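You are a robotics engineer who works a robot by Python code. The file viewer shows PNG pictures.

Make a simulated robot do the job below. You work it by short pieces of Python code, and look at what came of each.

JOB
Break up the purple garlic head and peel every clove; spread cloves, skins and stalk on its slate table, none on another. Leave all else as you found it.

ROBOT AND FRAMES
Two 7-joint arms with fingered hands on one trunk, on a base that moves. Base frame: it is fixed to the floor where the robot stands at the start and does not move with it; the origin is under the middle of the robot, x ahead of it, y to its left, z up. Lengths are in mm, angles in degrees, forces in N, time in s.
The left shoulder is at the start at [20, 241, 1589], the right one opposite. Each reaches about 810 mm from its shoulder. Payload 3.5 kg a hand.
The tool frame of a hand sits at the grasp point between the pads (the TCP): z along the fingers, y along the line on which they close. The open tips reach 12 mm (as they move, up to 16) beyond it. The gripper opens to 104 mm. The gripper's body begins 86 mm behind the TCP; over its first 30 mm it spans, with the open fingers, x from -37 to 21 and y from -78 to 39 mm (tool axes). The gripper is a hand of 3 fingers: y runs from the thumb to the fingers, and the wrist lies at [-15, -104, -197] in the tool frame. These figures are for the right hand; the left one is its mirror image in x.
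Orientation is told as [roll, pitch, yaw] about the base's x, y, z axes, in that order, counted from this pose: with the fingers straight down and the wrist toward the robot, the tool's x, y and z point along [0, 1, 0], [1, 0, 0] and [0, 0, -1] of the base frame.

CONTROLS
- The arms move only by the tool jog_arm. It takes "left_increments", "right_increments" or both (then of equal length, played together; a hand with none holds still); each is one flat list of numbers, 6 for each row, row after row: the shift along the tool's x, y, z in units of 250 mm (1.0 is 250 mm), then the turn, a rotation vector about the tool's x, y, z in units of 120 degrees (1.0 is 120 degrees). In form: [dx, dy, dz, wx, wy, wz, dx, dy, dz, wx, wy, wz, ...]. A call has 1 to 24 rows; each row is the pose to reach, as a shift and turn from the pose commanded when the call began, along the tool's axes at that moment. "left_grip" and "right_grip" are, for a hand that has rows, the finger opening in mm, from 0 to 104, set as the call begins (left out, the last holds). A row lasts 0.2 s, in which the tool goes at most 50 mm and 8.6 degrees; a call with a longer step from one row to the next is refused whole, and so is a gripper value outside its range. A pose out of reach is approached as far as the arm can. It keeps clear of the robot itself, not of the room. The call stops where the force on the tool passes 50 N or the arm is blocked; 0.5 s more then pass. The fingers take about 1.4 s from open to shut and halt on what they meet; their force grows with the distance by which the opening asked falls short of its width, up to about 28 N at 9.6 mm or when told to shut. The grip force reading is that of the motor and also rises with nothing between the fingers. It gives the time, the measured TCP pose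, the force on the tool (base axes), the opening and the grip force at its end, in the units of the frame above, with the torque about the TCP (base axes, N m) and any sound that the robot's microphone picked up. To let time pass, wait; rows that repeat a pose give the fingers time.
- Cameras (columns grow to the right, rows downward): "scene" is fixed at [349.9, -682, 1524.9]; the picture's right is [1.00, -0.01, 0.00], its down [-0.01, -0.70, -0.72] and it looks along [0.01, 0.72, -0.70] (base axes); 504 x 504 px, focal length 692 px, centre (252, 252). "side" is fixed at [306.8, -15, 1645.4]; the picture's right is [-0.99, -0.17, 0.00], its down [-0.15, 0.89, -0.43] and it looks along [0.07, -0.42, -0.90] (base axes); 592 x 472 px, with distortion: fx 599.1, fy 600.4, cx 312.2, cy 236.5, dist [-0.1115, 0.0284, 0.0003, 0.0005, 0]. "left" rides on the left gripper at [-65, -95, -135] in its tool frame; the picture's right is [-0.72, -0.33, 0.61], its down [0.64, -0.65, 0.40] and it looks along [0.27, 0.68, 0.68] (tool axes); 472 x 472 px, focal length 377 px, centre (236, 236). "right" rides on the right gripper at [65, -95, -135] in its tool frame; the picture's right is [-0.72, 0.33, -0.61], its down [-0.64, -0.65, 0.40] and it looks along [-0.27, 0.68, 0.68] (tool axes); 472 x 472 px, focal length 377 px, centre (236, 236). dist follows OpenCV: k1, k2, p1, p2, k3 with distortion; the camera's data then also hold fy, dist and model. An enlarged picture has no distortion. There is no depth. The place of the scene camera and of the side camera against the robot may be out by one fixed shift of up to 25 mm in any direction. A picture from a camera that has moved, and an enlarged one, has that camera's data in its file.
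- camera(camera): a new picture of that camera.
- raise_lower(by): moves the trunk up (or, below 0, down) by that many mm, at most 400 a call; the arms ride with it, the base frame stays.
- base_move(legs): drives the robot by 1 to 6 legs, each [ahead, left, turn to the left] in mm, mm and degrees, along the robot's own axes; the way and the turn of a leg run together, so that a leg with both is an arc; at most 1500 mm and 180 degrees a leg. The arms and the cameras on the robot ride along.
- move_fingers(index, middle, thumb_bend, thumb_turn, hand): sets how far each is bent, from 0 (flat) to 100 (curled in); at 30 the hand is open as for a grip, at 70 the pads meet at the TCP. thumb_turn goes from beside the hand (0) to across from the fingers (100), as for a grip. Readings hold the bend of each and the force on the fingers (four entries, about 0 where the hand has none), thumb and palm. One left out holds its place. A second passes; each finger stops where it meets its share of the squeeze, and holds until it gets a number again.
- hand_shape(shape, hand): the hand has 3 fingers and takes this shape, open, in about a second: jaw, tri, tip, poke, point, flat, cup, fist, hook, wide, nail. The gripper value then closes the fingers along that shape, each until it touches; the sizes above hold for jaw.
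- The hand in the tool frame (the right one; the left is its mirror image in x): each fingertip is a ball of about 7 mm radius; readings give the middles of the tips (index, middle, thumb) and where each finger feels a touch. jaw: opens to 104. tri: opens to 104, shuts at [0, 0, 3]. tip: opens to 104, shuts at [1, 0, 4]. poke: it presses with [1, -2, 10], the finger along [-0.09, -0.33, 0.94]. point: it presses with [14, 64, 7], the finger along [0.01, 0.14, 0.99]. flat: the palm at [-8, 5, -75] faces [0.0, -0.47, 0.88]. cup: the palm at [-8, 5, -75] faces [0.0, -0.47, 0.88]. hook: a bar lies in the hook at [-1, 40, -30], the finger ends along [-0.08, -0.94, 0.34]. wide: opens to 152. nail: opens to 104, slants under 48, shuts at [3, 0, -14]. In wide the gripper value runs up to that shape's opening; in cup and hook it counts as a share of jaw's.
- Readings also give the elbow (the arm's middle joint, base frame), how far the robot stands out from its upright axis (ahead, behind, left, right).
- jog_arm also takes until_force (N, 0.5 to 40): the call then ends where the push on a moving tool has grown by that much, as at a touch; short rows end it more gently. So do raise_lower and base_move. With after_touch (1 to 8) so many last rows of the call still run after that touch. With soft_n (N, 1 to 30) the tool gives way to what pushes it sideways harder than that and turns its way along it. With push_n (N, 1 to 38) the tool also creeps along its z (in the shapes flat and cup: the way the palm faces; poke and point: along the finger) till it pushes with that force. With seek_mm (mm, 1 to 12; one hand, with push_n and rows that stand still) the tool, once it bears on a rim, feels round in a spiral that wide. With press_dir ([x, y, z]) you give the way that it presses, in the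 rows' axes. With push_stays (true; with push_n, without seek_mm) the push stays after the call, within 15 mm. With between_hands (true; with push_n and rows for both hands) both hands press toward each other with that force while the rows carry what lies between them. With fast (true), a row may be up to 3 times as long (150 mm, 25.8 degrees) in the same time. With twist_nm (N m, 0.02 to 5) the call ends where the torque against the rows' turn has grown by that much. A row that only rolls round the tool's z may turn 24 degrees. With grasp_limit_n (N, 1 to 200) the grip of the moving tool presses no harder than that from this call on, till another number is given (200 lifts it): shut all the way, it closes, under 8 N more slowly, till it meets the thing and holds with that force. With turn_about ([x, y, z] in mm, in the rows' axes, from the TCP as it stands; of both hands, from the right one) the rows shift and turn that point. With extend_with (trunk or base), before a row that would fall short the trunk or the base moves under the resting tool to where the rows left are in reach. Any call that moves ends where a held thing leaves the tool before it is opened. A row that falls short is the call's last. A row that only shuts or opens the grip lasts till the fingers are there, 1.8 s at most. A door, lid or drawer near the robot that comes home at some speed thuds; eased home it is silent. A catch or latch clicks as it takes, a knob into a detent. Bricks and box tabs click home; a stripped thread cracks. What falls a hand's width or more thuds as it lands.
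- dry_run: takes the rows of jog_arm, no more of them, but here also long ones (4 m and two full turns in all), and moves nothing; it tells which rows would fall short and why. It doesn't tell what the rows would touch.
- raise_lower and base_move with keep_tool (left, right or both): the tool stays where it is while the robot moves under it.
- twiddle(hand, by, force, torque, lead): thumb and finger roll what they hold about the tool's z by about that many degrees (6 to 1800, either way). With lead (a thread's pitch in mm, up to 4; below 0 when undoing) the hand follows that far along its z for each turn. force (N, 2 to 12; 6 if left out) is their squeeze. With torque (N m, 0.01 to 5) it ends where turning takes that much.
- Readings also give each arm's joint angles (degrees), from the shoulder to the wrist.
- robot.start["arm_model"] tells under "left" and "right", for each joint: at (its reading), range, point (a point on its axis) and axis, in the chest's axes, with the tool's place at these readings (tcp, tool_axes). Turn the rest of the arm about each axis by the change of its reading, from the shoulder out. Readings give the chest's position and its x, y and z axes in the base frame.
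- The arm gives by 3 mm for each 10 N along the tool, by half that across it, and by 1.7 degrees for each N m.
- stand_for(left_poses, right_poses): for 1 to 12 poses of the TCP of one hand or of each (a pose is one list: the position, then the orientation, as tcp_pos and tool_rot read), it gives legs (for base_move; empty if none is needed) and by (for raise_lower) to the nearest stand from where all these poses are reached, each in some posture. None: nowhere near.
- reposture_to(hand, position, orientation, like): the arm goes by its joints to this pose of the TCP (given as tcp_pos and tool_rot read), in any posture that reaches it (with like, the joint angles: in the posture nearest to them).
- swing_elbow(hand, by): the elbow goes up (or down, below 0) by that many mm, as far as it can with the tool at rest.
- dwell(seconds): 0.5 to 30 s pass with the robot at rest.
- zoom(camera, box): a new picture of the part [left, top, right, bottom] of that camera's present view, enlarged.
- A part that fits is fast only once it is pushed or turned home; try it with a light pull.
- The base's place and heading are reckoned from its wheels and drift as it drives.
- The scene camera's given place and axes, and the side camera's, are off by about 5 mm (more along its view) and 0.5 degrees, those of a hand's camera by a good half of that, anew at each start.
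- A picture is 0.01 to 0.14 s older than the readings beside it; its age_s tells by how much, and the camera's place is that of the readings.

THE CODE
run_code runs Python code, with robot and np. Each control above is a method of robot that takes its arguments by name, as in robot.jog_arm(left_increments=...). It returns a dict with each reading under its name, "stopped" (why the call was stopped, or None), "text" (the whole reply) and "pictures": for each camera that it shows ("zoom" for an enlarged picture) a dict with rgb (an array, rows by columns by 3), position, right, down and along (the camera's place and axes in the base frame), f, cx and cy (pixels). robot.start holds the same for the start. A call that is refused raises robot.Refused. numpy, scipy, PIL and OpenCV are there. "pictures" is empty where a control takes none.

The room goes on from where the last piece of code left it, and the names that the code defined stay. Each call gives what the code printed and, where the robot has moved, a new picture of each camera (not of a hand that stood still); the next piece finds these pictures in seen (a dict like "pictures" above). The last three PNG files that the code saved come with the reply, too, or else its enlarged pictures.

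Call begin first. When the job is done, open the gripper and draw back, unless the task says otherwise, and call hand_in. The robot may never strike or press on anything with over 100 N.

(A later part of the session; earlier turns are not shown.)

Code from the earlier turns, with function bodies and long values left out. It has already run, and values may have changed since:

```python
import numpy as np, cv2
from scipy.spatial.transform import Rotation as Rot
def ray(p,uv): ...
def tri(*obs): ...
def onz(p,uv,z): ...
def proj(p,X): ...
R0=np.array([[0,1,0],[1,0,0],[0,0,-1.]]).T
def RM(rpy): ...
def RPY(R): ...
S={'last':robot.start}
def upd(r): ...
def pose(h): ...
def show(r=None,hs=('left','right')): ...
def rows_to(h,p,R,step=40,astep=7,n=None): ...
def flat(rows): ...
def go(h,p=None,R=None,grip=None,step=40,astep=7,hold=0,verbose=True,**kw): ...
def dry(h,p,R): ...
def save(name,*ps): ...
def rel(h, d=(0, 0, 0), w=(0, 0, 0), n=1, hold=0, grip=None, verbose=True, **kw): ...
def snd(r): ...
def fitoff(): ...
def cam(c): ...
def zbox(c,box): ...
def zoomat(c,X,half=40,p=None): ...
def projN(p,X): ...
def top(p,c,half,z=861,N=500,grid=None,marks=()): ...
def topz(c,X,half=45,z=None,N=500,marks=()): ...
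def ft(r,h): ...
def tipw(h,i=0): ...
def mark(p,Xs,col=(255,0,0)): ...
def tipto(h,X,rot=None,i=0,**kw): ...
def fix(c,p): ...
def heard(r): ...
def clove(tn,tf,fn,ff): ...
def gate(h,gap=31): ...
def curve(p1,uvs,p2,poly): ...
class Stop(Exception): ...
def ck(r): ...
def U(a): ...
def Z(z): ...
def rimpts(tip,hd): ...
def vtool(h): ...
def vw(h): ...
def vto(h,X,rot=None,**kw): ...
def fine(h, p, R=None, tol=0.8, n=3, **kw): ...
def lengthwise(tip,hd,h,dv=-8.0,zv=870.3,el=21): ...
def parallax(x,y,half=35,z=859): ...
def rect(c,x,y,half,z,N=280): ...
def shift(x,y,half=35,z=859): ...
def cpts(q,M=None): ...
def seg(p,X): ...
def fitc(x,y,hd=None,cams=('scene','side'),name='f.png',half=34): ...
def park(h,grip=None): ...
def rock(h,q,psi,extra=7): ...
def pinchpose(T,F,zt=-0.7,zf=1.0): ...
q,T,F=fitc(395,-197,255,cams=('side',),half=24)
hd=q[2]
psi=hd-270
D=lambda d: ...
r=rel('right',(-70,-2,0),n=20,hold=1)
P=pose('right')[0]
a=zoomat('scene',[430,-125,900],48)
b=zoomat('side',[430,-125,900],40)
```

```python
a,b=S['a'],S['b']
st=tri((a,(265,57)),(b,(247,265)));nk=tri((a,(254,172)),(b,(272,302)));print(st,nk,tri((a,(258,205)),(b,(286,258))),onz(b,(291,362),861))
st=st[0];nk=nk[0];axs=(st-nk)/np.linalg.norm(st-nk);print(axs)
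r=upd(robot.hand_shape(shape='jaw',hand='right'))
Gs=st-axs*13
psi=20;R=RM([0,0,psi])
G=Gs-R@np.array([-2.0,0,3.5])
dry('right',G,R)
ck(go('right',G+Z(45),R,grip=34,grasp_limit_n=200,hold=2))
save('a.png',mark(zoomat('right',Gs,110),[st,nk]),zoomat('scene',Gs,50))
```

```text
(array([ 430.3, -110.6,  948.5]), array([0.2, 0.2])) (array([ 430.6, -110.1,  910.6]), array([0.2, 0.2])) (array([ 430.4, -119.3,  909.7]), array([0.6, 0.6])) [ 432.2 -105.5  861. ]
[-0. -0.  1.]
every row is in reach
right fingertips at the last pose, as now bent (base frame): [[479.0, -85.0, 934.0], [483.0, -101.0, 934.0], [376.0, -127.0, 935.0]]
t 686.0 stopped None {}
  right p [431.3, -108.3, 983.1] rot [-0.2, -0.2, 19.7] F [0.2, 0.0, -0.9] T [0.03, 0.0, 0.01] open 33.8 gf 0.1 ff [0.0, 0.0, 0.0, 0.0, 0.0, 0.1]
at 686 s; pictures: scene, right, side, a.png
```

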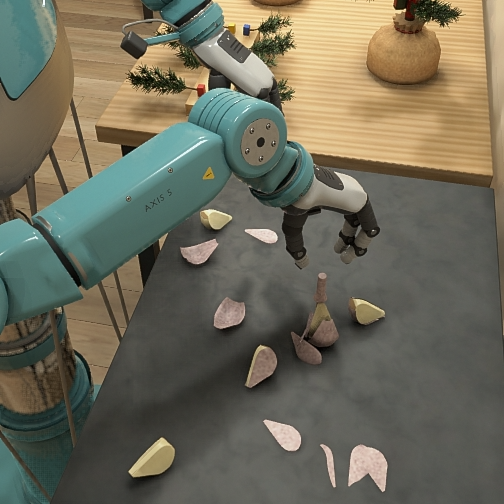

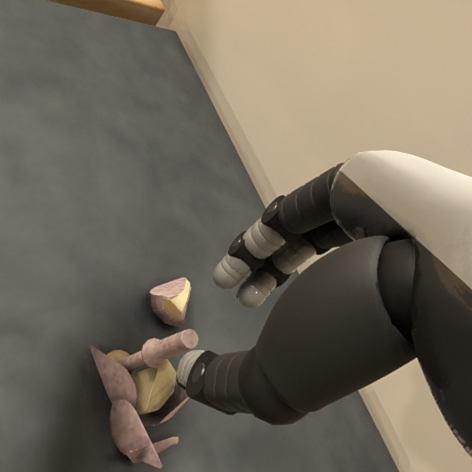

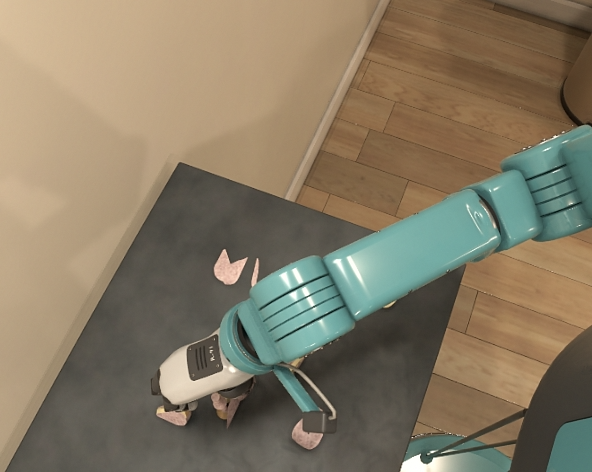

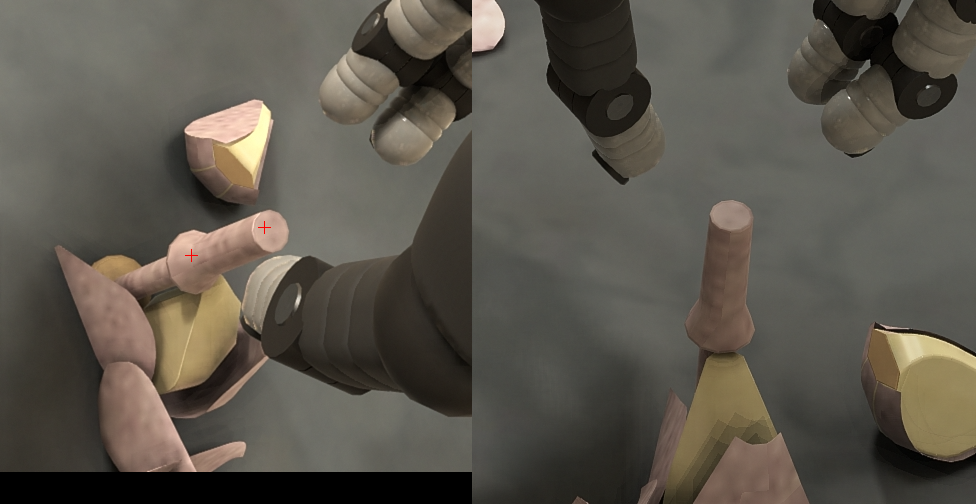

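```python
r=ck(go('right',G,R,step=8,hold=1,until_force=3))
r=ck(rel('right',hold=6,grip=0,grasp_limit_n=7));ft(r,'right')
r=rel('right',(3,3,14),n=8,hold=1);print(heard(r))
a=zoomat('right',Gs-Z(35),130);b=zoomat('scene',Gs-Z(35),55)
save('a.png',a,b)
```

```text
t 688.2 stopped None {}
  right p [428.3, -107.1, 938.9] rot [-0.1, -0.1, 20.2] F [-0.4, 0.1, -0.2] T [0.0, -0.01, 0.0] open 33.8 gf 0.1 ff [0.0, 0.0, 0.1, 0.1, 0.0, 0.0]
t 691.3 stopped None {}
  right p [428.5, -107.6, 939.1] rot [0.0, 0.4, 20.2] F [0.2, -0.1, 1.6] T [0.0, 0.01, 0.02] open 0.1 gf 6.3 ff [3.4, 7.1, 0.1, 0.0, 6.2, 0.0]
   tips [[5.9, 1.5, 3.3], [-10.7, 8.2, 3.8], [1.4, -6.9, 3.1]] touch [[0.2, 1.7, 4.4], [-8.1, 6.2, 4.7], [-1.1, -1.3, 4.7]]
t 693.5 stopped None {}
  right p [431.1, -105.2, 953.0] rot [0.0, 0.3, 20.2] F [-0.4, -0.6, 0.6] T [-0.02, -0.01, -0.01] open 0.1 gf 6.9 ff [3.6, 7.5, 0.0, 0.0, 6.2, 0.0]
None
at 693 s; pictures: scene, right, side, a.png
```

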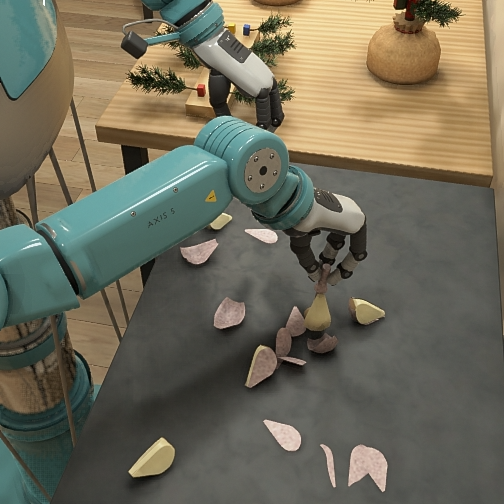

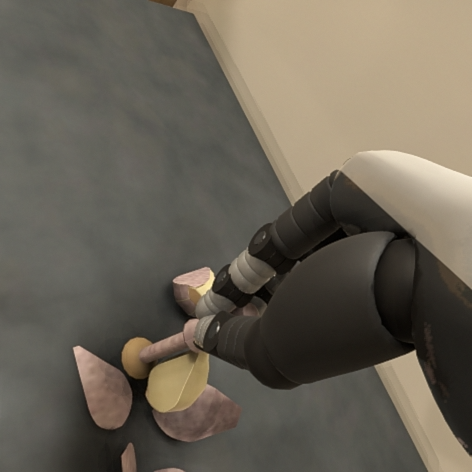

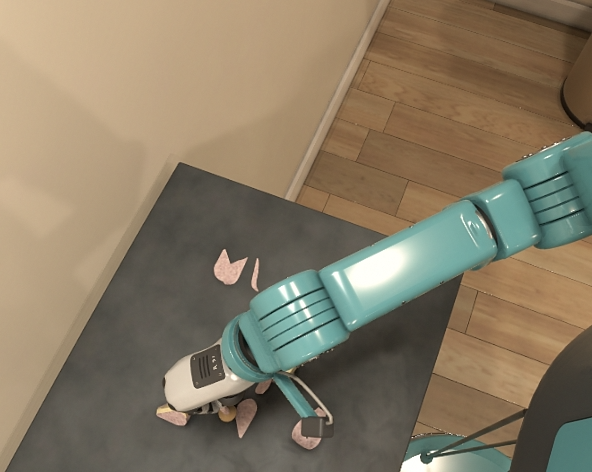

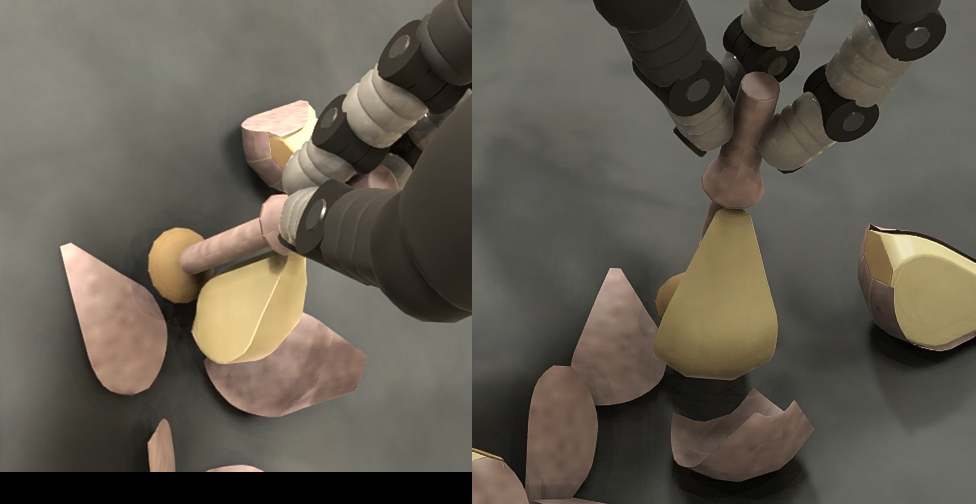

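```python
ck(go('left',[330,190,1080],[0,0,-10],verbose=False))
ck(rel('right',Z(35),n=5))
dry('right',[480,5,945],[22,0,20])
ck(go('right',[445,-30,988],[0,0,20],step=15))
r=ck(go('right',[480,10,965],[0,0,20],step=15,hold=1));ft(r,'right')
a=zoomat('right',[480,10,915],120);b=zoomat('scene',[480,10,915],50);S['a'],S['b']=a,b
save('a.png',a,b)
```

```text
t 696.0 stopped None {}
  right p [431.0, -104.5, 986.9] rot [0.1, 0.4, 20.1] F [0.4, -0.3, -0.5] T [0.03, -0.02, 0.02] open 0.1 gf 7.2 ff [3.0, 7.7, 0.0, 0.1, 6.1, 0.0]
every row is in reach
right fingertips at the last pose, as now bent (base frame): [[480.0, 12.0, 945.0], [492.0, 0.0, 937.0], [473.0, 4.0, 943.0]]
t 697.6 stopped None {}
  right p [445.1, -30.2, 988.6] rot [-0.3, -0.2, 20.2] F [0.3, 0.1, 0.4] T [0.0, -0.03, 0.0] open 0.1 gf 7.0 ff [3.0, 7.6, 0.0, 0.1, 5.9, 0.0]
t 698.9 stopped None {}
  right p [481.0, 9.2, 965.6] rot [0.3, -0.2, 19.7] F [0.5, -0.2, -0.6] T [-0.04, -0.01, -0.02] open 0.1 gf 6.7 ff [3.0, 7.6, 0.0, 0.0, 6.0, 0.0]
   tips [[5.9, 1.5, 3.3], [-10.7, 8.2, 3.8], [1.2, -7.8, 3.0]] touch [[1.1, 1.4, 5.4], [-7.2, 5.8, 3.5], [-2.0, -2.8, 2.5]]
at 699 s; pictures: scene, right, left, side, a.png
```

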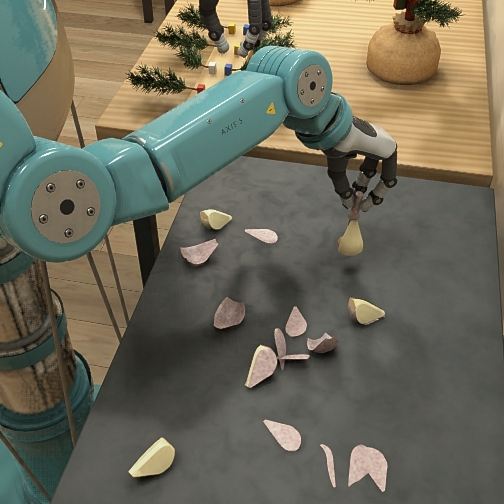

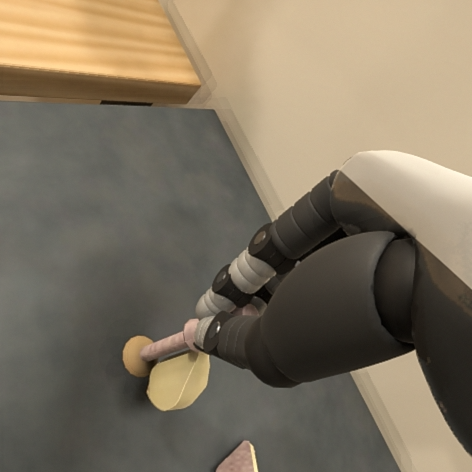

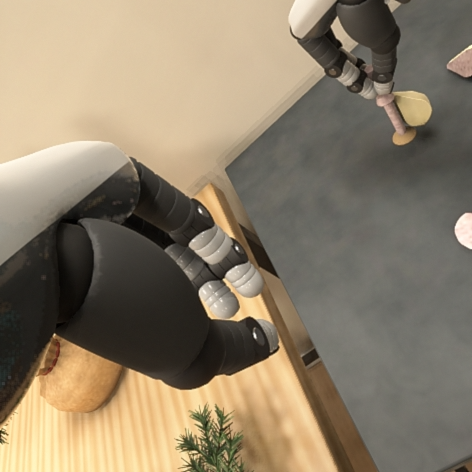

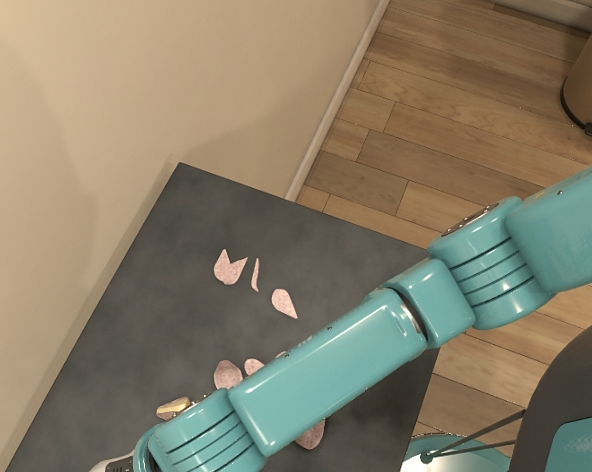

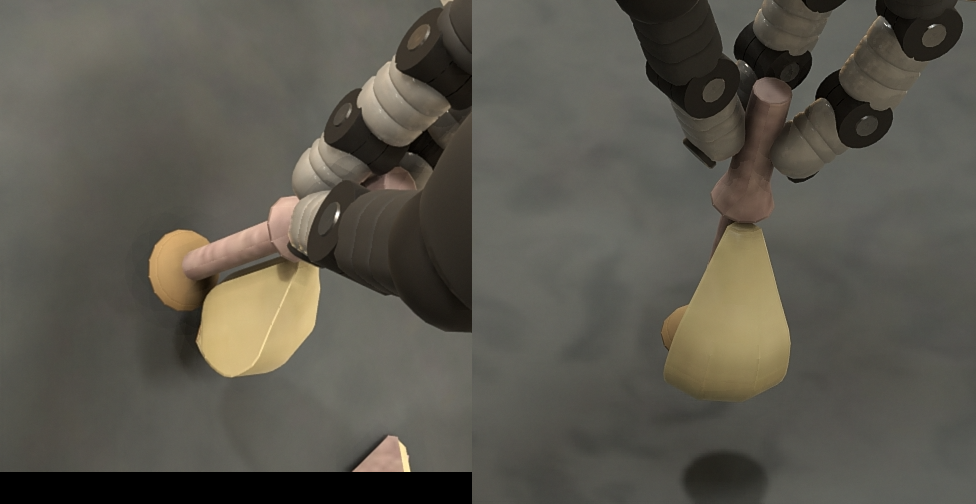

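```python
a,b=S['a'],S['b']
c=zoomat('left',[480,10,920],60);S['c']=c
save('a.png',c)
print(tri((a,(180,270)),(b,(221,328))))
```

```text
(array([473.1,  10.1, 889.6]), array([0.1, 0.1]))
at 699 s; pictures: a.png
```

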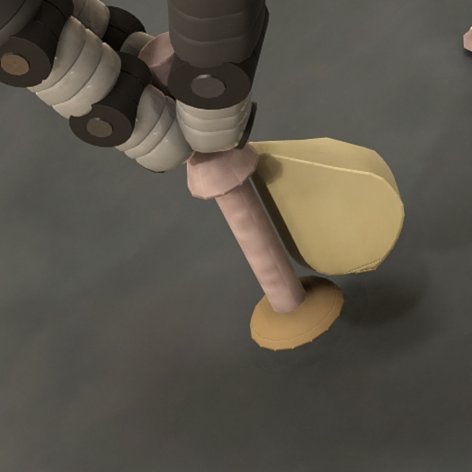

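```python
a,b,c=S['a'],S['b'],S['c']
tp=tri((b,(299,92)),(c,(158,48)));dc=tri((a,(180,270)),(c,(297,313)),(b,(221,328)));print(tp,dc)
axs=(tp[0]-dc[0]);axs/=np.linalg.norm(axs);print(axs)
tgt=np.cos(np.radians(40))*np.array([0,0,1])+np.sin(np.radians(40))*U(275)
rv=np.cross(axs,tgt);rv=rv/np.linalg.norm(rv)*np.arccos(axs@tgt)
p0,R0_=pose('right');Rn=Rot.from_rotvec(rv).as_matrix()@R0_
print(np.degrees(rv),Rot.from_matrix(Rn@R0.T).as_euler('xyz',degrees=True))
Pn=np.array([482,-10,940.])
dry('right',Pn-Z(25),Rn)
ck(go('right',Pn,Rn,step=10,astep=4,hold=1))
r=go('right',Pn-Z(30),Rn,step=1.5,until_force=2);ft(r,'right')
P=pose('right')[0]
save('a.png',zoomat('right',P+[0,20,-30],120),zoomat('left',P+[0,20,-25],60))
```

```text
(array([483.9,   2.7, 976.5]), array([0.7, 0.7])) (array([473.1,   9.6, 890.4]), array([0.6, 0.6, 0.4]))
[ 0.1 -0.1  1. ]
[35.  -2.4 -4.6] [ 33.5 -12.2  11.3]
every row is in reach
right fingertips at the last pose, as now bent (base frame): [[482.0, -3.0, 916.0], [494.0, -14.0, 907.0], [474.0, -8.0, 911.0]]
t 701.3 stopped None {}
  right p [480.9, -9.8, 939.9] rot [33.5, -12.2, 11.2] F [0.8, -0.1, 0.2] T [-0.03, -0.04, -0.01] open 0.1 gf 6.8 ff [2.8, 7.3, 0.1, 0.0, 6.1, 0.0]
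t 702.8 stopped stopped in row 5 (right hand): the force on the tool changed by as much as was asked; the commanded pose now lies on the row's line, as far along as the tool got {}
  right p [482.2, -9.8, 936.2] rot [33.5, -12.2, 11.3] F [-0.5, -0.6, 0.7] T [0.03, -0.02, -0.03] open 0.1 gf 7.3 ff [2.9, 7.7, 0.1, 0.1, 6.6, 0.0]
   tips [[5.9, 1.5, 3.3], [-10.7, 8.2, 3.8], [0.8, -7.0, 3.0]] touch [[1.0, 2.7, 3.7], [-7.6, 6.6, 3.6], [-2.4, -2.6, 2.8]]
at 703 s; pictures: scene, right, side, a.png
```

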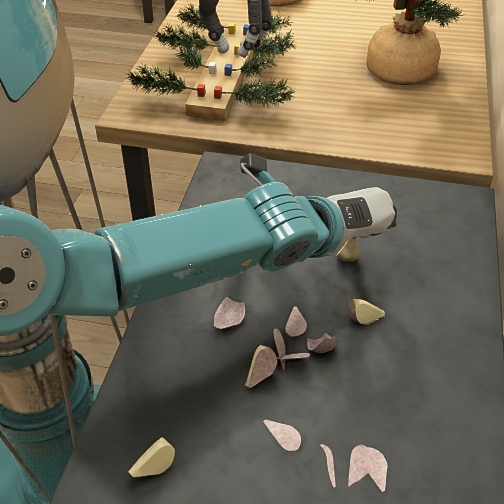

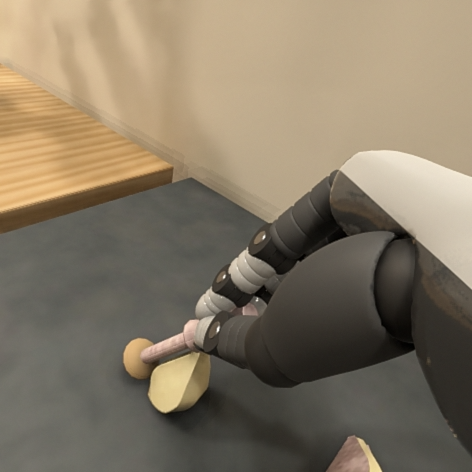

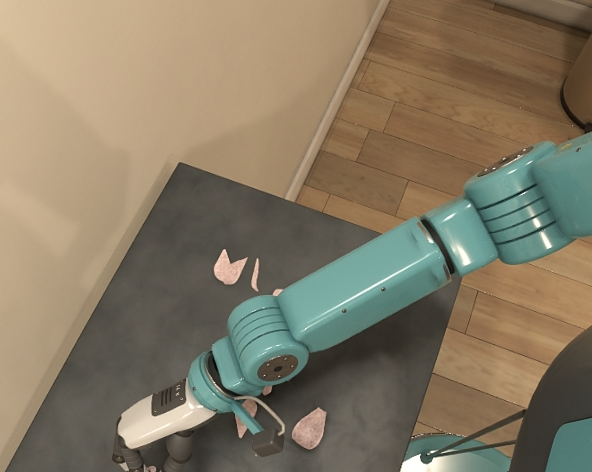

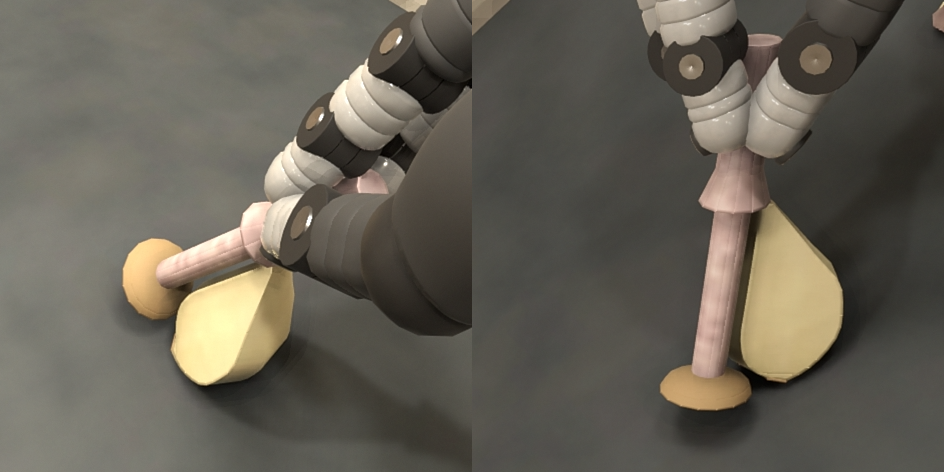

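```python
r=rel('right',Z(-14),n=14,until_force=3.5);ft(r,'right');print(heard(r))
ims=[];ims2=[]
P=pose('right')[0]
ims.append(zoomat('right',P+[0,20,-30],120));ims2.append(zoomat('left',P+[0,20,-25],60))
for i in range(2):
    if heard(r) or r['right_wrist_force'][2]>11:break
    r=rel('right',(0,0.4,-2),n=3,hold=1);print(heard(r))
    ims.append(zoomat('right',P+[0,20,-30],120));ims2.append(zoomat('left',P+[0,20,-25],60))
save('a.png',*ims);save('b.png',*ims2)
```

```text
t 704.1 stopped stopped in row 4 (right hand): the force on the tool changed by as much as was asked; the commanded pose now lies on the row's line, as far along as the tool got {'heard': 'pop'}
  right p [483.0, -10.5, 935.2] rot [33.3, -12.2, 11.3] F [0.4, -0.7, 0.0] T [-0.01, 0.01, 0.0] open 0.1 gf 7.2 ff [3.2, 7.9, 0.1, 0.0, 6.5, 0.1]
   >> heard: pop
   tips [[5.9, 1.5, 3.3], [-10.7, 8.2, 3.8], [0.4, -8.3, 3.2]] touch [[0.8, 1.5, 3.6], [-7.7, 6.5, 4.7], [-2.0, -3.6, 3.1]]
pop
at 704 s; pictures: scene, side, a.png, b.png
```

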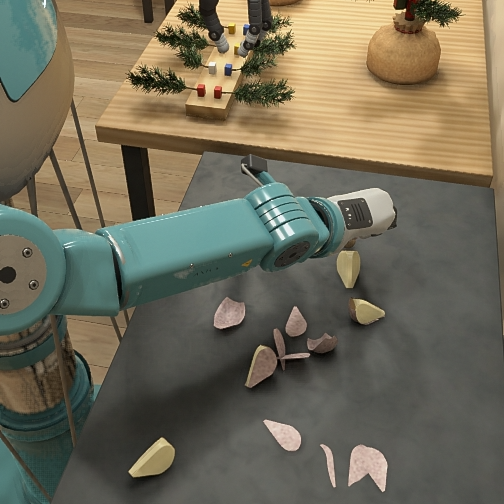

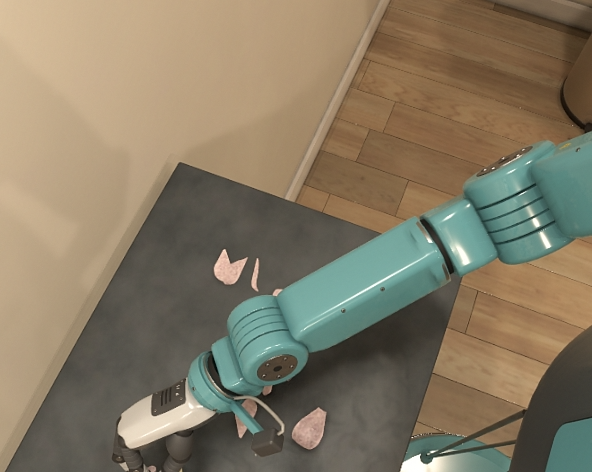

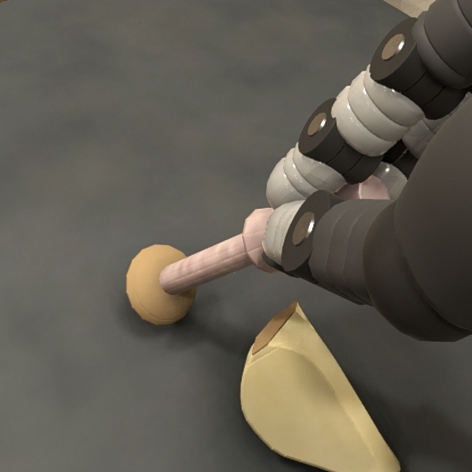

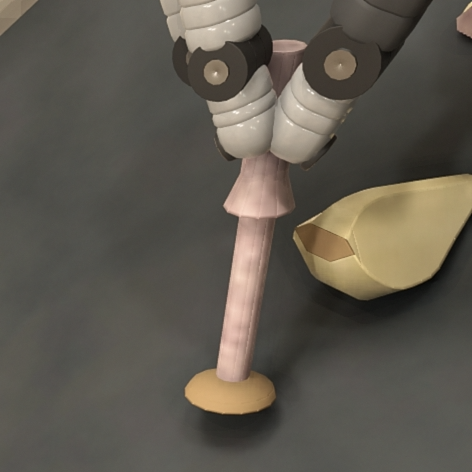

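```python
ck(rel('right',(0,6,40),n=5))
ck(go('right',[545,-225,975],[35,-3,5],step=20,astep=4))
dry('right',[545,-235,888],[65,0,0])
ck(go('right',[545,-235,925],[65,0,0],step=15,astep=4,hold=1))
print(S['last']['right_elbow'])
P=pose('right')[0]
save('a.png',zoomat('right',P+[0,30,-10],150),zoomat('side',P+[0,30,-10],70))
```

```text
t 705.6 stopped None {}
  right p [480.8, -3.6, 975.5] rot [33.5, -12.2, 11.1] F [-0.6, 0.5, -0.3] T [0.03, 0.0, -0.03] open 0.1 gf 7.2 ff [2.7, 8.0, 0.0, 0.1, 6.4, 0.0]
t 708.4 stopped None {}
  right p [546.2, -224.7, 976.0] rot [35.1, -3.0, 5.3] F [-0.1, 0.2, 0.0] T [-0.04, -0.03, 0.0] open 0.1 gf 7.4 ff [2.7, 8.0, 0.0, 0.1, 6.8, 0.0]
right hand would fall short: row 3, 4, 5, 6 (row 3: the arm is stretched; short by 5.0 mm and 2.0 degrees; the last pose is in reach with the trunk moved by -150.0 mm; with extend_with the robot looks for a place from which the rows are in reach)
right fingertips at the last pose, as now bent (base frame): [[548.0, -230.0, 891.0], [555.0, -235.0, 875.0], [538.0, -232.0, 886.0]]
t 710.0 stopped None {}
  right p [546.2, -230.2, 947.7] rot [51.1, -1.6, 2.3] F [0.8, -0.7, -0.1] T [0.01, -0.02, 0.01] open 0.1 gf 6.8 ff [2.5, 7.7, 0.1, 0.0, 6.6, 0.0]
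['right hand out of reach, approached as far as the arm can: row 5 (row 5: the arm is stretched; short by 4.0 mm and 2.0 degrees)']
Traceback (most recent call last):
  File "code174", line 4, in <module>
    ck(go('right',[545,-235,925],[65,0,0],step=15,astep=4,hold=1))
    ~~^^^^^^^^^^^^^^^^^^^^^^^^^^^^^^^^^^^^^^^^^^^^^^^^^^^^^^^^^^^^
  File "code121", line 5, in ck
    print([l for l in r['text'].split('\n') if 'reach' in l]); raise Stop('reach')
                                                               ^^^^^^^^^^^^^^^^^^^
Stop: reach
at 710 s; pictures: scene, right, side
```

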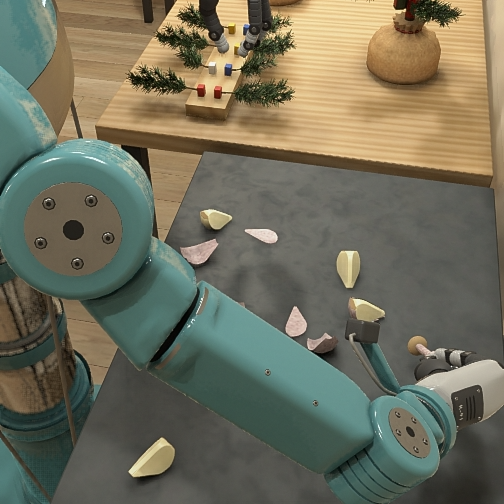

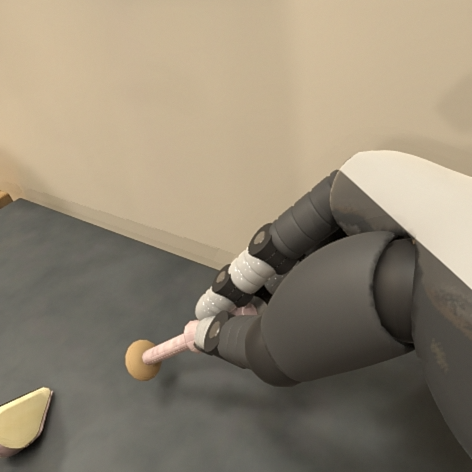

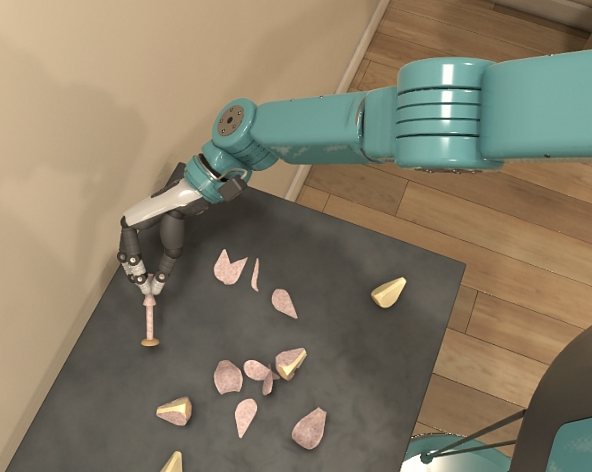

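```python
for yw,rl in[(-30,62),(-40,62),(-30,55)]:dry('right',[530,-230,888],[rl,0,yw])
```

```text
every row is in reach
right fingertips at the last pose, as now bent (base frame): [[535.0, -226.0, 891.0], [538.0, -235.0, 875.0], [525.0, -224.0, 886.0]]
every row is in reach
right fingertips at the last pose, as now bent (base frame): [[535.0, -227.0, 891.0], [537.0, -236.0, 875.0], [527.0, -223.0, 886.0]]
every row is in reach
right fingertips at the last pose, as now bent (base frame): [[535.0, -226.0, 891.0], [537.0, -236.0, 876.0], [525.0, -224.0, 886.0]]
at 710 s; pictures: scene, side
```

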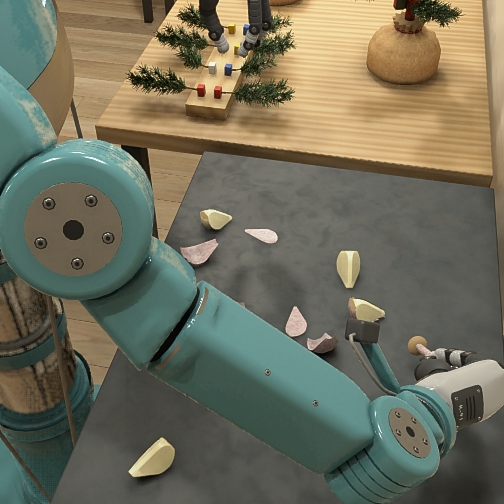

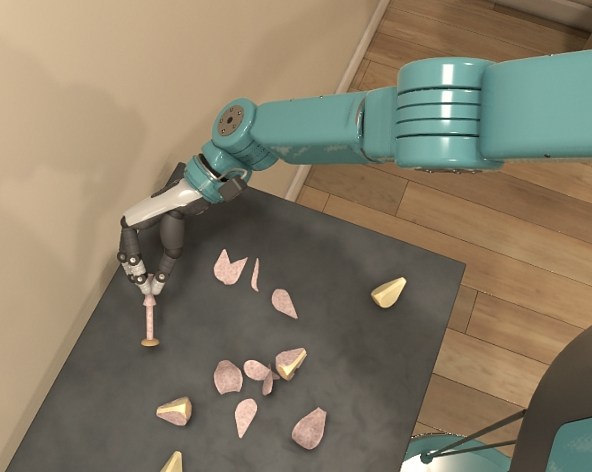

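```python
rot=[62,0,-28]
ck(go('right',[525,-235,925],rot,step=15,astep=4,hold=1))
r=go('right',[525,-235,890],rot,step=2,until_force=2.5);ft(r,'right')
P=pose('right')[0];a=zoomat('side',P+[12,25,-10],55)
r=go('right',np.array([525,-235,885])-U(62)*4,rot,step=1.5,until_force=4,grasp_limit_n=3);ft(r,'right')
b=zoomat('right',P+[12,25,-10],150)
r=rel('right',hold=8,grip=30);print(heard(r))
r=upd(robot.dwell(seconds=1))
save('a.png',a,b,zoomat('side',P+[12,25,-10],70))
```

```text
t 712.1 stopped None {}
  right p [525.2, -236.1, 923.3] rot [62.3, 0.2, -28.0] F [0.2, -0.1, -0.2] T [-0.01, -0.04, -0.01] open 0.1 gf 7.0 ff [2.6, 7.7, 0.0, 0.0, 6.6, 0.0]
t 715.8 stopped None {}
  right p [525.8, -234.7, 891.8] rot [62.0, 0.0, -27.9] F [0.1, -0.4, 1.8] T [0.01, -0.05, -0.02] open 0.1 gf 6.3 ff [5.4, 7.8, 0.0, 0.0, 6.1, 0.1]
   tips [[5.9, 1.5, 3.3], [-10.7, 8.2, 3.8], [0.1, -7.3, 3.0]] touch [[1.7, 3.7, 8.4], [-8.0, 6.5, 4.8], [-1.8, -1.9, 4.1]]
t 717.3 stopped None {}
  right p [522.4, -237.8, 884.3] rot [61.9, -0.1, -27.9] F [-0.1, -0.9, 0.5] T [0.03, 0.0, -0.01] open 0.1 gf 3.4 ff [2.5, 4.3, 0.0, 0.0, 3.3, 0.0]
   tips [[5.6, 3.3, 3.0], [-11.2, 8.9, 5.4], [1.1, -9.3, 2.7]] touch [[0.7, 3.1, 7.1], [-9.8, 5.2, 5.1], [-2.4, -2.2, 4.7]]
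t 720.5 stopped None {}
  right p [522.1, -237.7, 884.0] rot [61.8, 0.0, -28.0] F [-0.7, -0.7, 0.0] T [0.0, 0.01, 0.0] open 28.1 gf 0.0 ff [0.0, 0.1, 0.0, 0.0, 0.0, 0.1]
None
at 722 s; pictures: scene, right, side, a.png
```

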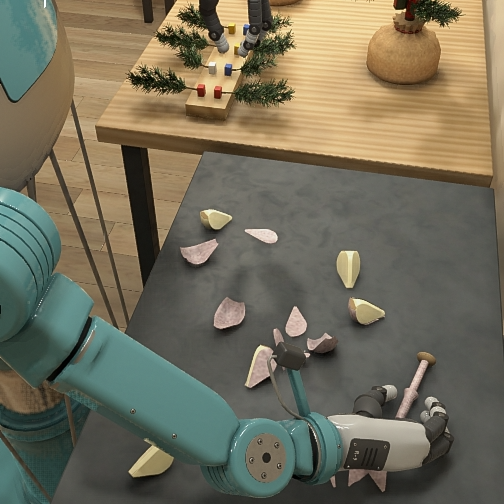

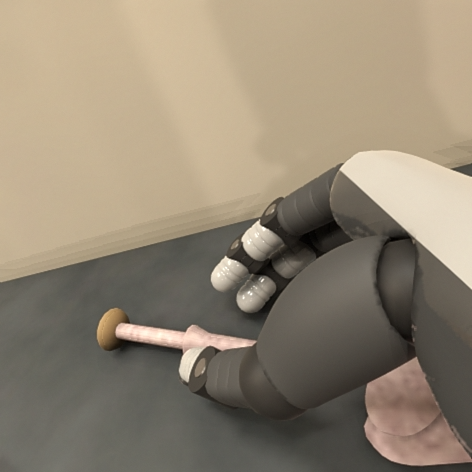

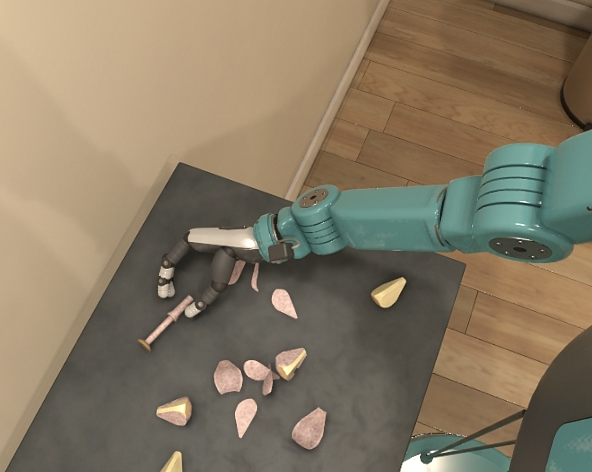

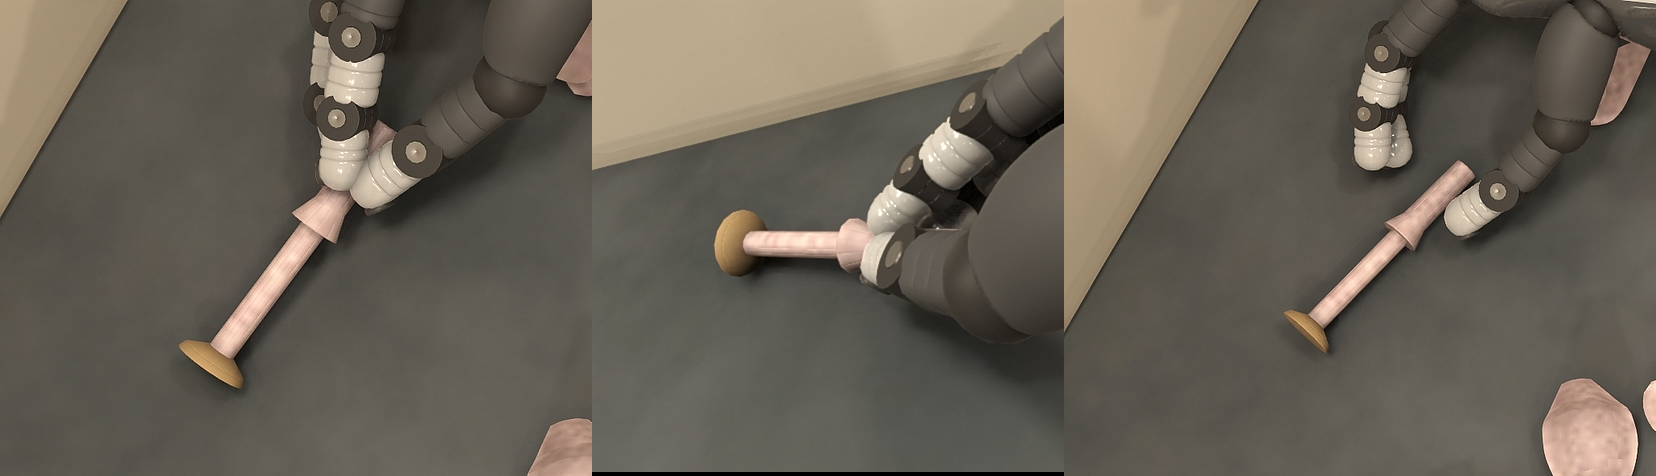

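```python
ck(rel('right',Z(70),n=6))
ck(go('right',[400,-300,1020],[20,0,-5],verbose=False))
park('right')
a=zoomat('scene',[395,-155,870],55);b=zoomat('side',[395,-155,870],50);S['a'],S['b']=a,b
save('a.png',a,b);save('b.png',topz('side',[400,-150,865],75,N=600))
```

```text
t 723.1 stopped None {}
  right p [522.7, -238.5, 954.5] rot [61.7, 0.0, -28.0] F [0.3, 1.1, -0.3] T [-0.01, 0.01, 0.01] open 28.1 gf 0.0 ff [0.0, 0.0, 0.1, 0.0, 0.0, 0.1]
at 727 s; pictures: scene, right, side, a.png, b.png
```

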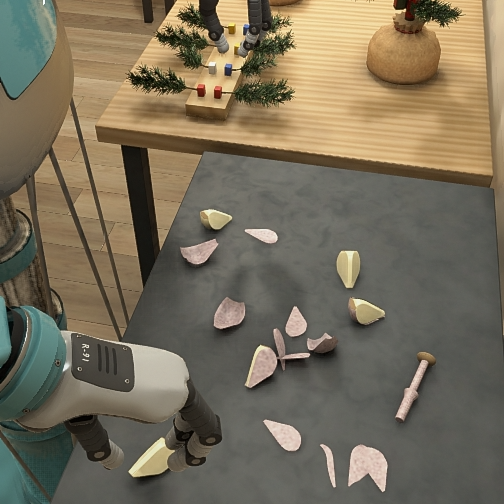

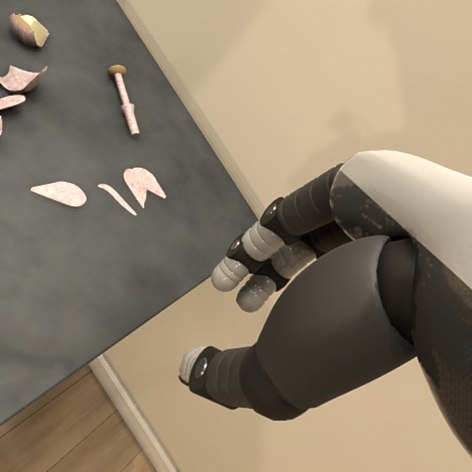

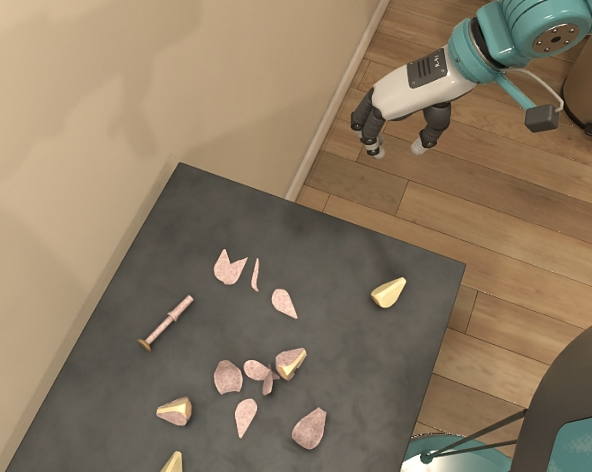

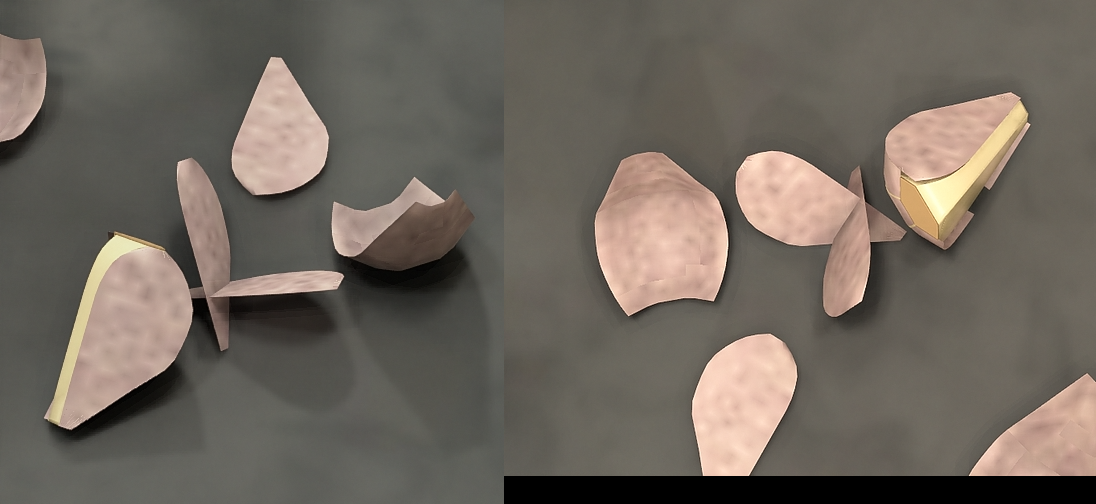

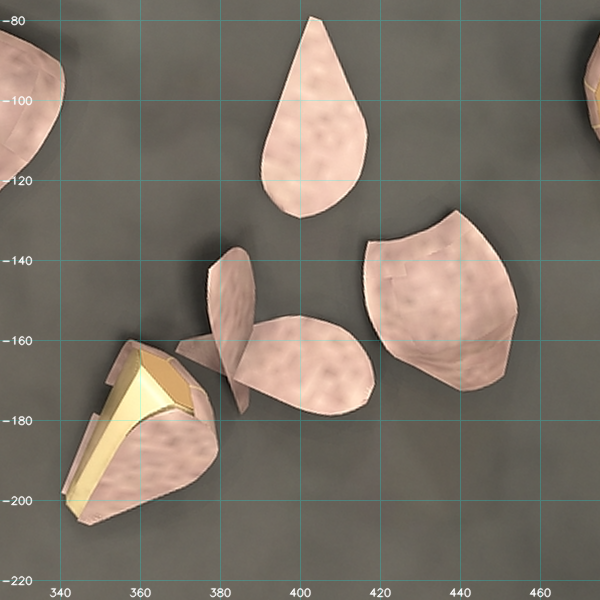

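```python
a,b=S['a'],S['b']
print('Btip',tri((a,(225,350)),(b,(355,168))));print('Bbase',tri((a,(186,159)),(b,(331,316))))
print('Atip',tri((a,(191,293)),(b,(401,236))));print('Abase',tri((a,(343,279)),(b,(236,165))))
print('A edge -y');curve(a,[(250,293),(290,293),(325,290),(338,287)],b,[(350,195),(320,172),(290,155),(262,151),(243,157)])
print('A edge +y');curve(a,[(250,279),(290,273),(325,271)],b,[(328,244),(290,246),(255,232),(236,205),(232,180)])
print('B edge -x');curve(a,[(177,172),(180,205),(192,255),(205,295)],b,[(357,302),(367,270),(368,230),(362,195),(356,170)])
print('B edge +x');curve(a,[(205,172),(222,205),(230,250),(229,300)],b,[(323,310),(319,280),(324,245),(338,215),(346,185)])
```

```text
Btip (array([ 386.1, -178.8,  861.3]), array([0.4, 0.4]))
Bbase (array([ 379.6, -134.1,  883.3]), array([2.1, 2.1]))
Atip (array([ 373.8, -162.1,  862.4]), array([4.6, 4.6]))
Abase (array([ 416. , -170.1,  879. ]), array([0., 0.]))
A edge -y
(250, 293) [ 392.6 -172.4  876.5] [0. 0.]
(290, 293) [ 402.4 -175.1  880. ] [0. 0.]
(325, 290) [ 411.2 -174.1  879.8] [0. 0.]
(338, 287) [ 414.6 -172.6  879. ] [0. 0.]
A edge +y
(250, 279) [ 393.9 -155.8  860.6] [0. 0.]
(290, 273) [ 404.3 -155.4  862.4] [0. 0.]
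(325, 271) [ 412.7 -159.2  868.1] [0.1 0.1]
B edge -x
(177, 172) [ 374.9 -141.2  886.4] [0. 0.]
(180, 205) [ 375.8 -143.9  876.4] [0. 0.]
(192, 255) [ 378.2 -162.3  879.1] [0. 0.]
(205, 295) [ 381.4 -170.   872.6] [0. 0.]
B edge +x
(205, 172) [ 381.  -162.6  912.5] [0.4 0.4]
(222, 205) [ 385.9 -154.1  889. ] [0. 0.]
(230, 250) [ 388.4 -155.2  871.9] [0. 0.]
(229, 300) [ 388.2 -163.3  861.6] [0. 0.]
at 727 s; pictures: none, as the robot has not moved
```

```python
r=upd(robot.hand_shape(shape='tip',hand='right'))
G=np.array([381,-145,880.]);psi=8
ck(go('right',G+Z(60),[0,0,psi],grip=20,grasp_limit_n=200,hold=3,verbose=False))
r=ck(go('right',G+Z(18),[0,0,psi],step=10,hold=1))
a=zoomat('right',G,100)
r=ck(go('right',G,[0,0,psi],step=3,hold=1,until_force=3))
b=zoomat('right',G,100)
r=rel('right',hold=6,grip=0,grasp_limit_n=3);ft(r,'right')
r=rel('right',(0,10,30),n=10,hold=1);ft(r,'right')
save('a.png',a,b);save('b.png',zoomat('right',G+Z(15),130),zoomat('scene',G+Z(10),50))
```

```text
t 732.0 stopped None {}
  right p [382.7, -146.1, 895.4] rot [0.1, 0.0, 8.2] F [-0.2, -1.1, 0.2] T [0.02, -0.02, 0.02] open 21.7 gf 0.1 ff [0.0, 0.0, 0.1, 0.0, 0.0, 0.0]
t 733.6 stopped None {}
  right p [380.1, -145.8, 879.3] rot [0.1, 0.0, 7.8] F [0.5, 0.8, 0.5] T [-0.03, 0.0, -0.01] open 21.7 gf 0.1 ff [0.1, 0.0, 0.0, 0.1, 0.1, 0.0]
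t 736.4 stopped None {}
  right p [380.0, -145.8, 879.5] rot [0.2, 0.0, 7.8] F [0.2, 0.0, 0.4] T [-0.02, -0.02, 0.02] open 0.0 gf 3.1 ff [3.5, 0.1, 0.1, 0.0, 3.3, 0.0]
   tips [[2.0, 5.5, 4.8], [-9.1, -4.2, -52.9], [0.0, -6.8, 3.3]] touch [[1.3, -0.1, 4.3], None, [2.5, -1.5, 1.6]]
t 738.7 stopped None {}
  right p [379.6, -135.9, 911.7] rot [0.2, 0.0, 7.8] F [0.6, 0.1, -0.7] T [-0.01, 0.0, 0.01] open 0.0 gf 2.9 ff [2.8, 0.0, 0.0, 0.1, 3.0, 0.1]
   tips [[1.6, 4.8, 3.9], [-9.1, -4.2, -52.9], [0.0, -6.8, 3.3]] touch [[1.2, 0.6, 4.9], None, [1.4, -0.6, 3.9]]
at 739 s; pictures: scene, right, side, a.png, b.png
```

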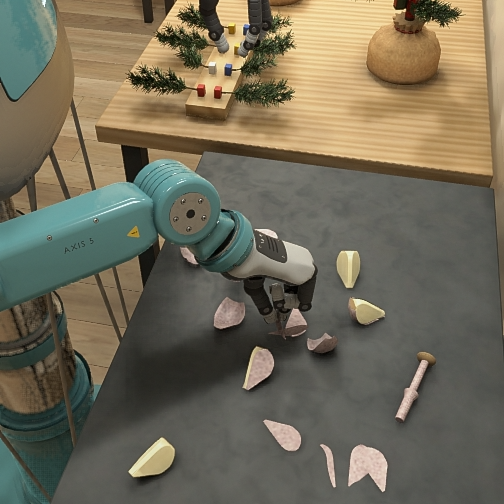

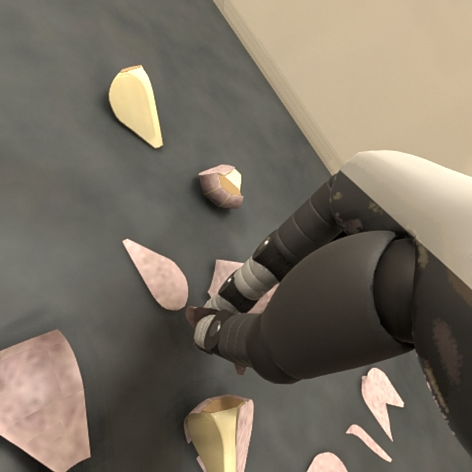

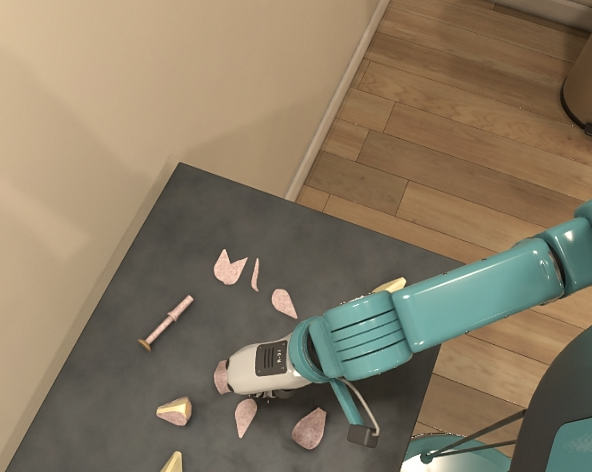

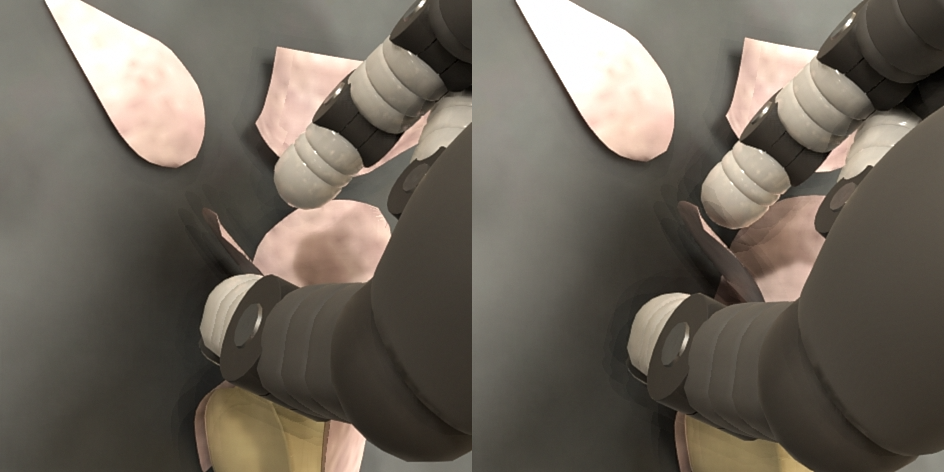

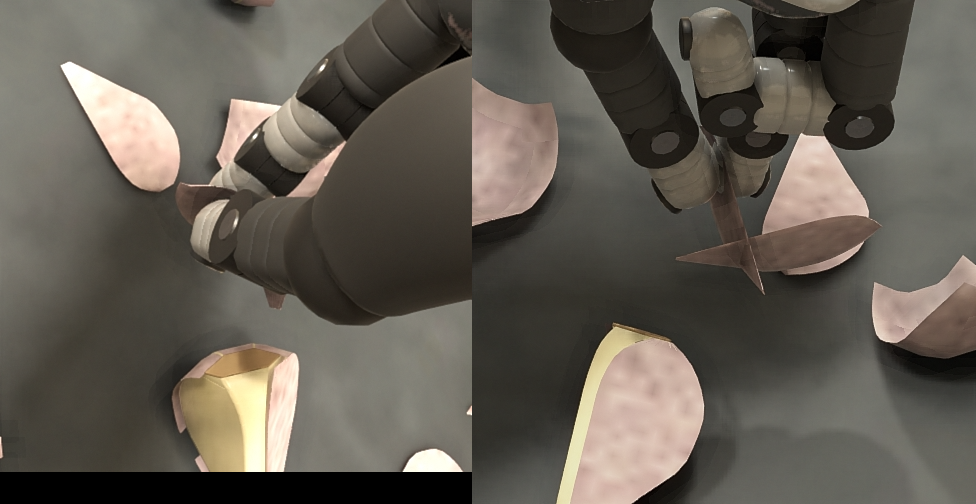

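```python
r=upd(robot.hand_shape(shape='tip',hand='left'))
ck(rel('right',Z(20),n=3))
dry('right',[385,-60,925],[0,-12,95])
ck(go('right',[385,-60,925],[0,-12,95],step=15,astep=6,hold=1))
dry('left',[405,-25,920],[-50,0,0])
ck(go('left',[400,60,1010],[-35,0,0],grip=28,grasp_limit_n=200,hold=1))
X=np.array([405,-45,912.])
a=zoomat('right',X,110);b=zoomat('left',X,70);c=zoomat('scene',X,40);S['a'],S['b'],S['c']=a,b,c
save('a.png',a,b,c)
```

```text
t 740.6 stopped None {}
  right p [382.4, -134.8, 930.8] rot [0.2, 0.0, 7.8] F [-0.3, -0.5, -0.3] T [-0.01, 0.01, 0.01] open 0.0 gf 3.1 ff [2.9, 0.1, 0.0, 0.1, 3.0, 0.0]
every row is in reach
right fingertips at the last pose, as now bent (base frame): [[381.0, -55.0, 922.0], [393.0, -75.0, 976.0], [384.0, -67.0, 921.0]]
t 744.1 stopped None {}
  right p [382.4, -60.9, 924.9] rot [0.0, -11.9, 95.1] F [0.3, -0.6, 0.3] T [0.02, 0.05, 0.01] open 0.0 gf 2.7 ff [2.9, 0.1, 0.0, 0.0, 2.9, 0.1]
every row is in reach
left fingertips at the last pose, as now bent (base frame): [[463.0, -27.0, 920.0], [400.0, 17.0, 944.0], [345.0, -26.0, 919.0]]
t 746.0 stopped None {}
  left p [397.8, 59.8, 1009.6] rot [-35.1, 0.0, -0.1] F [0.1, 0.7, 0.9] T [0.0, 0.0, 0.01] open 27.4 gf 0.0 ff [0.0, 0.0, 0.0, 0.0, 0.1, 0.1]
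at 746 s; pictures: scene, right, left, side, a.png
```

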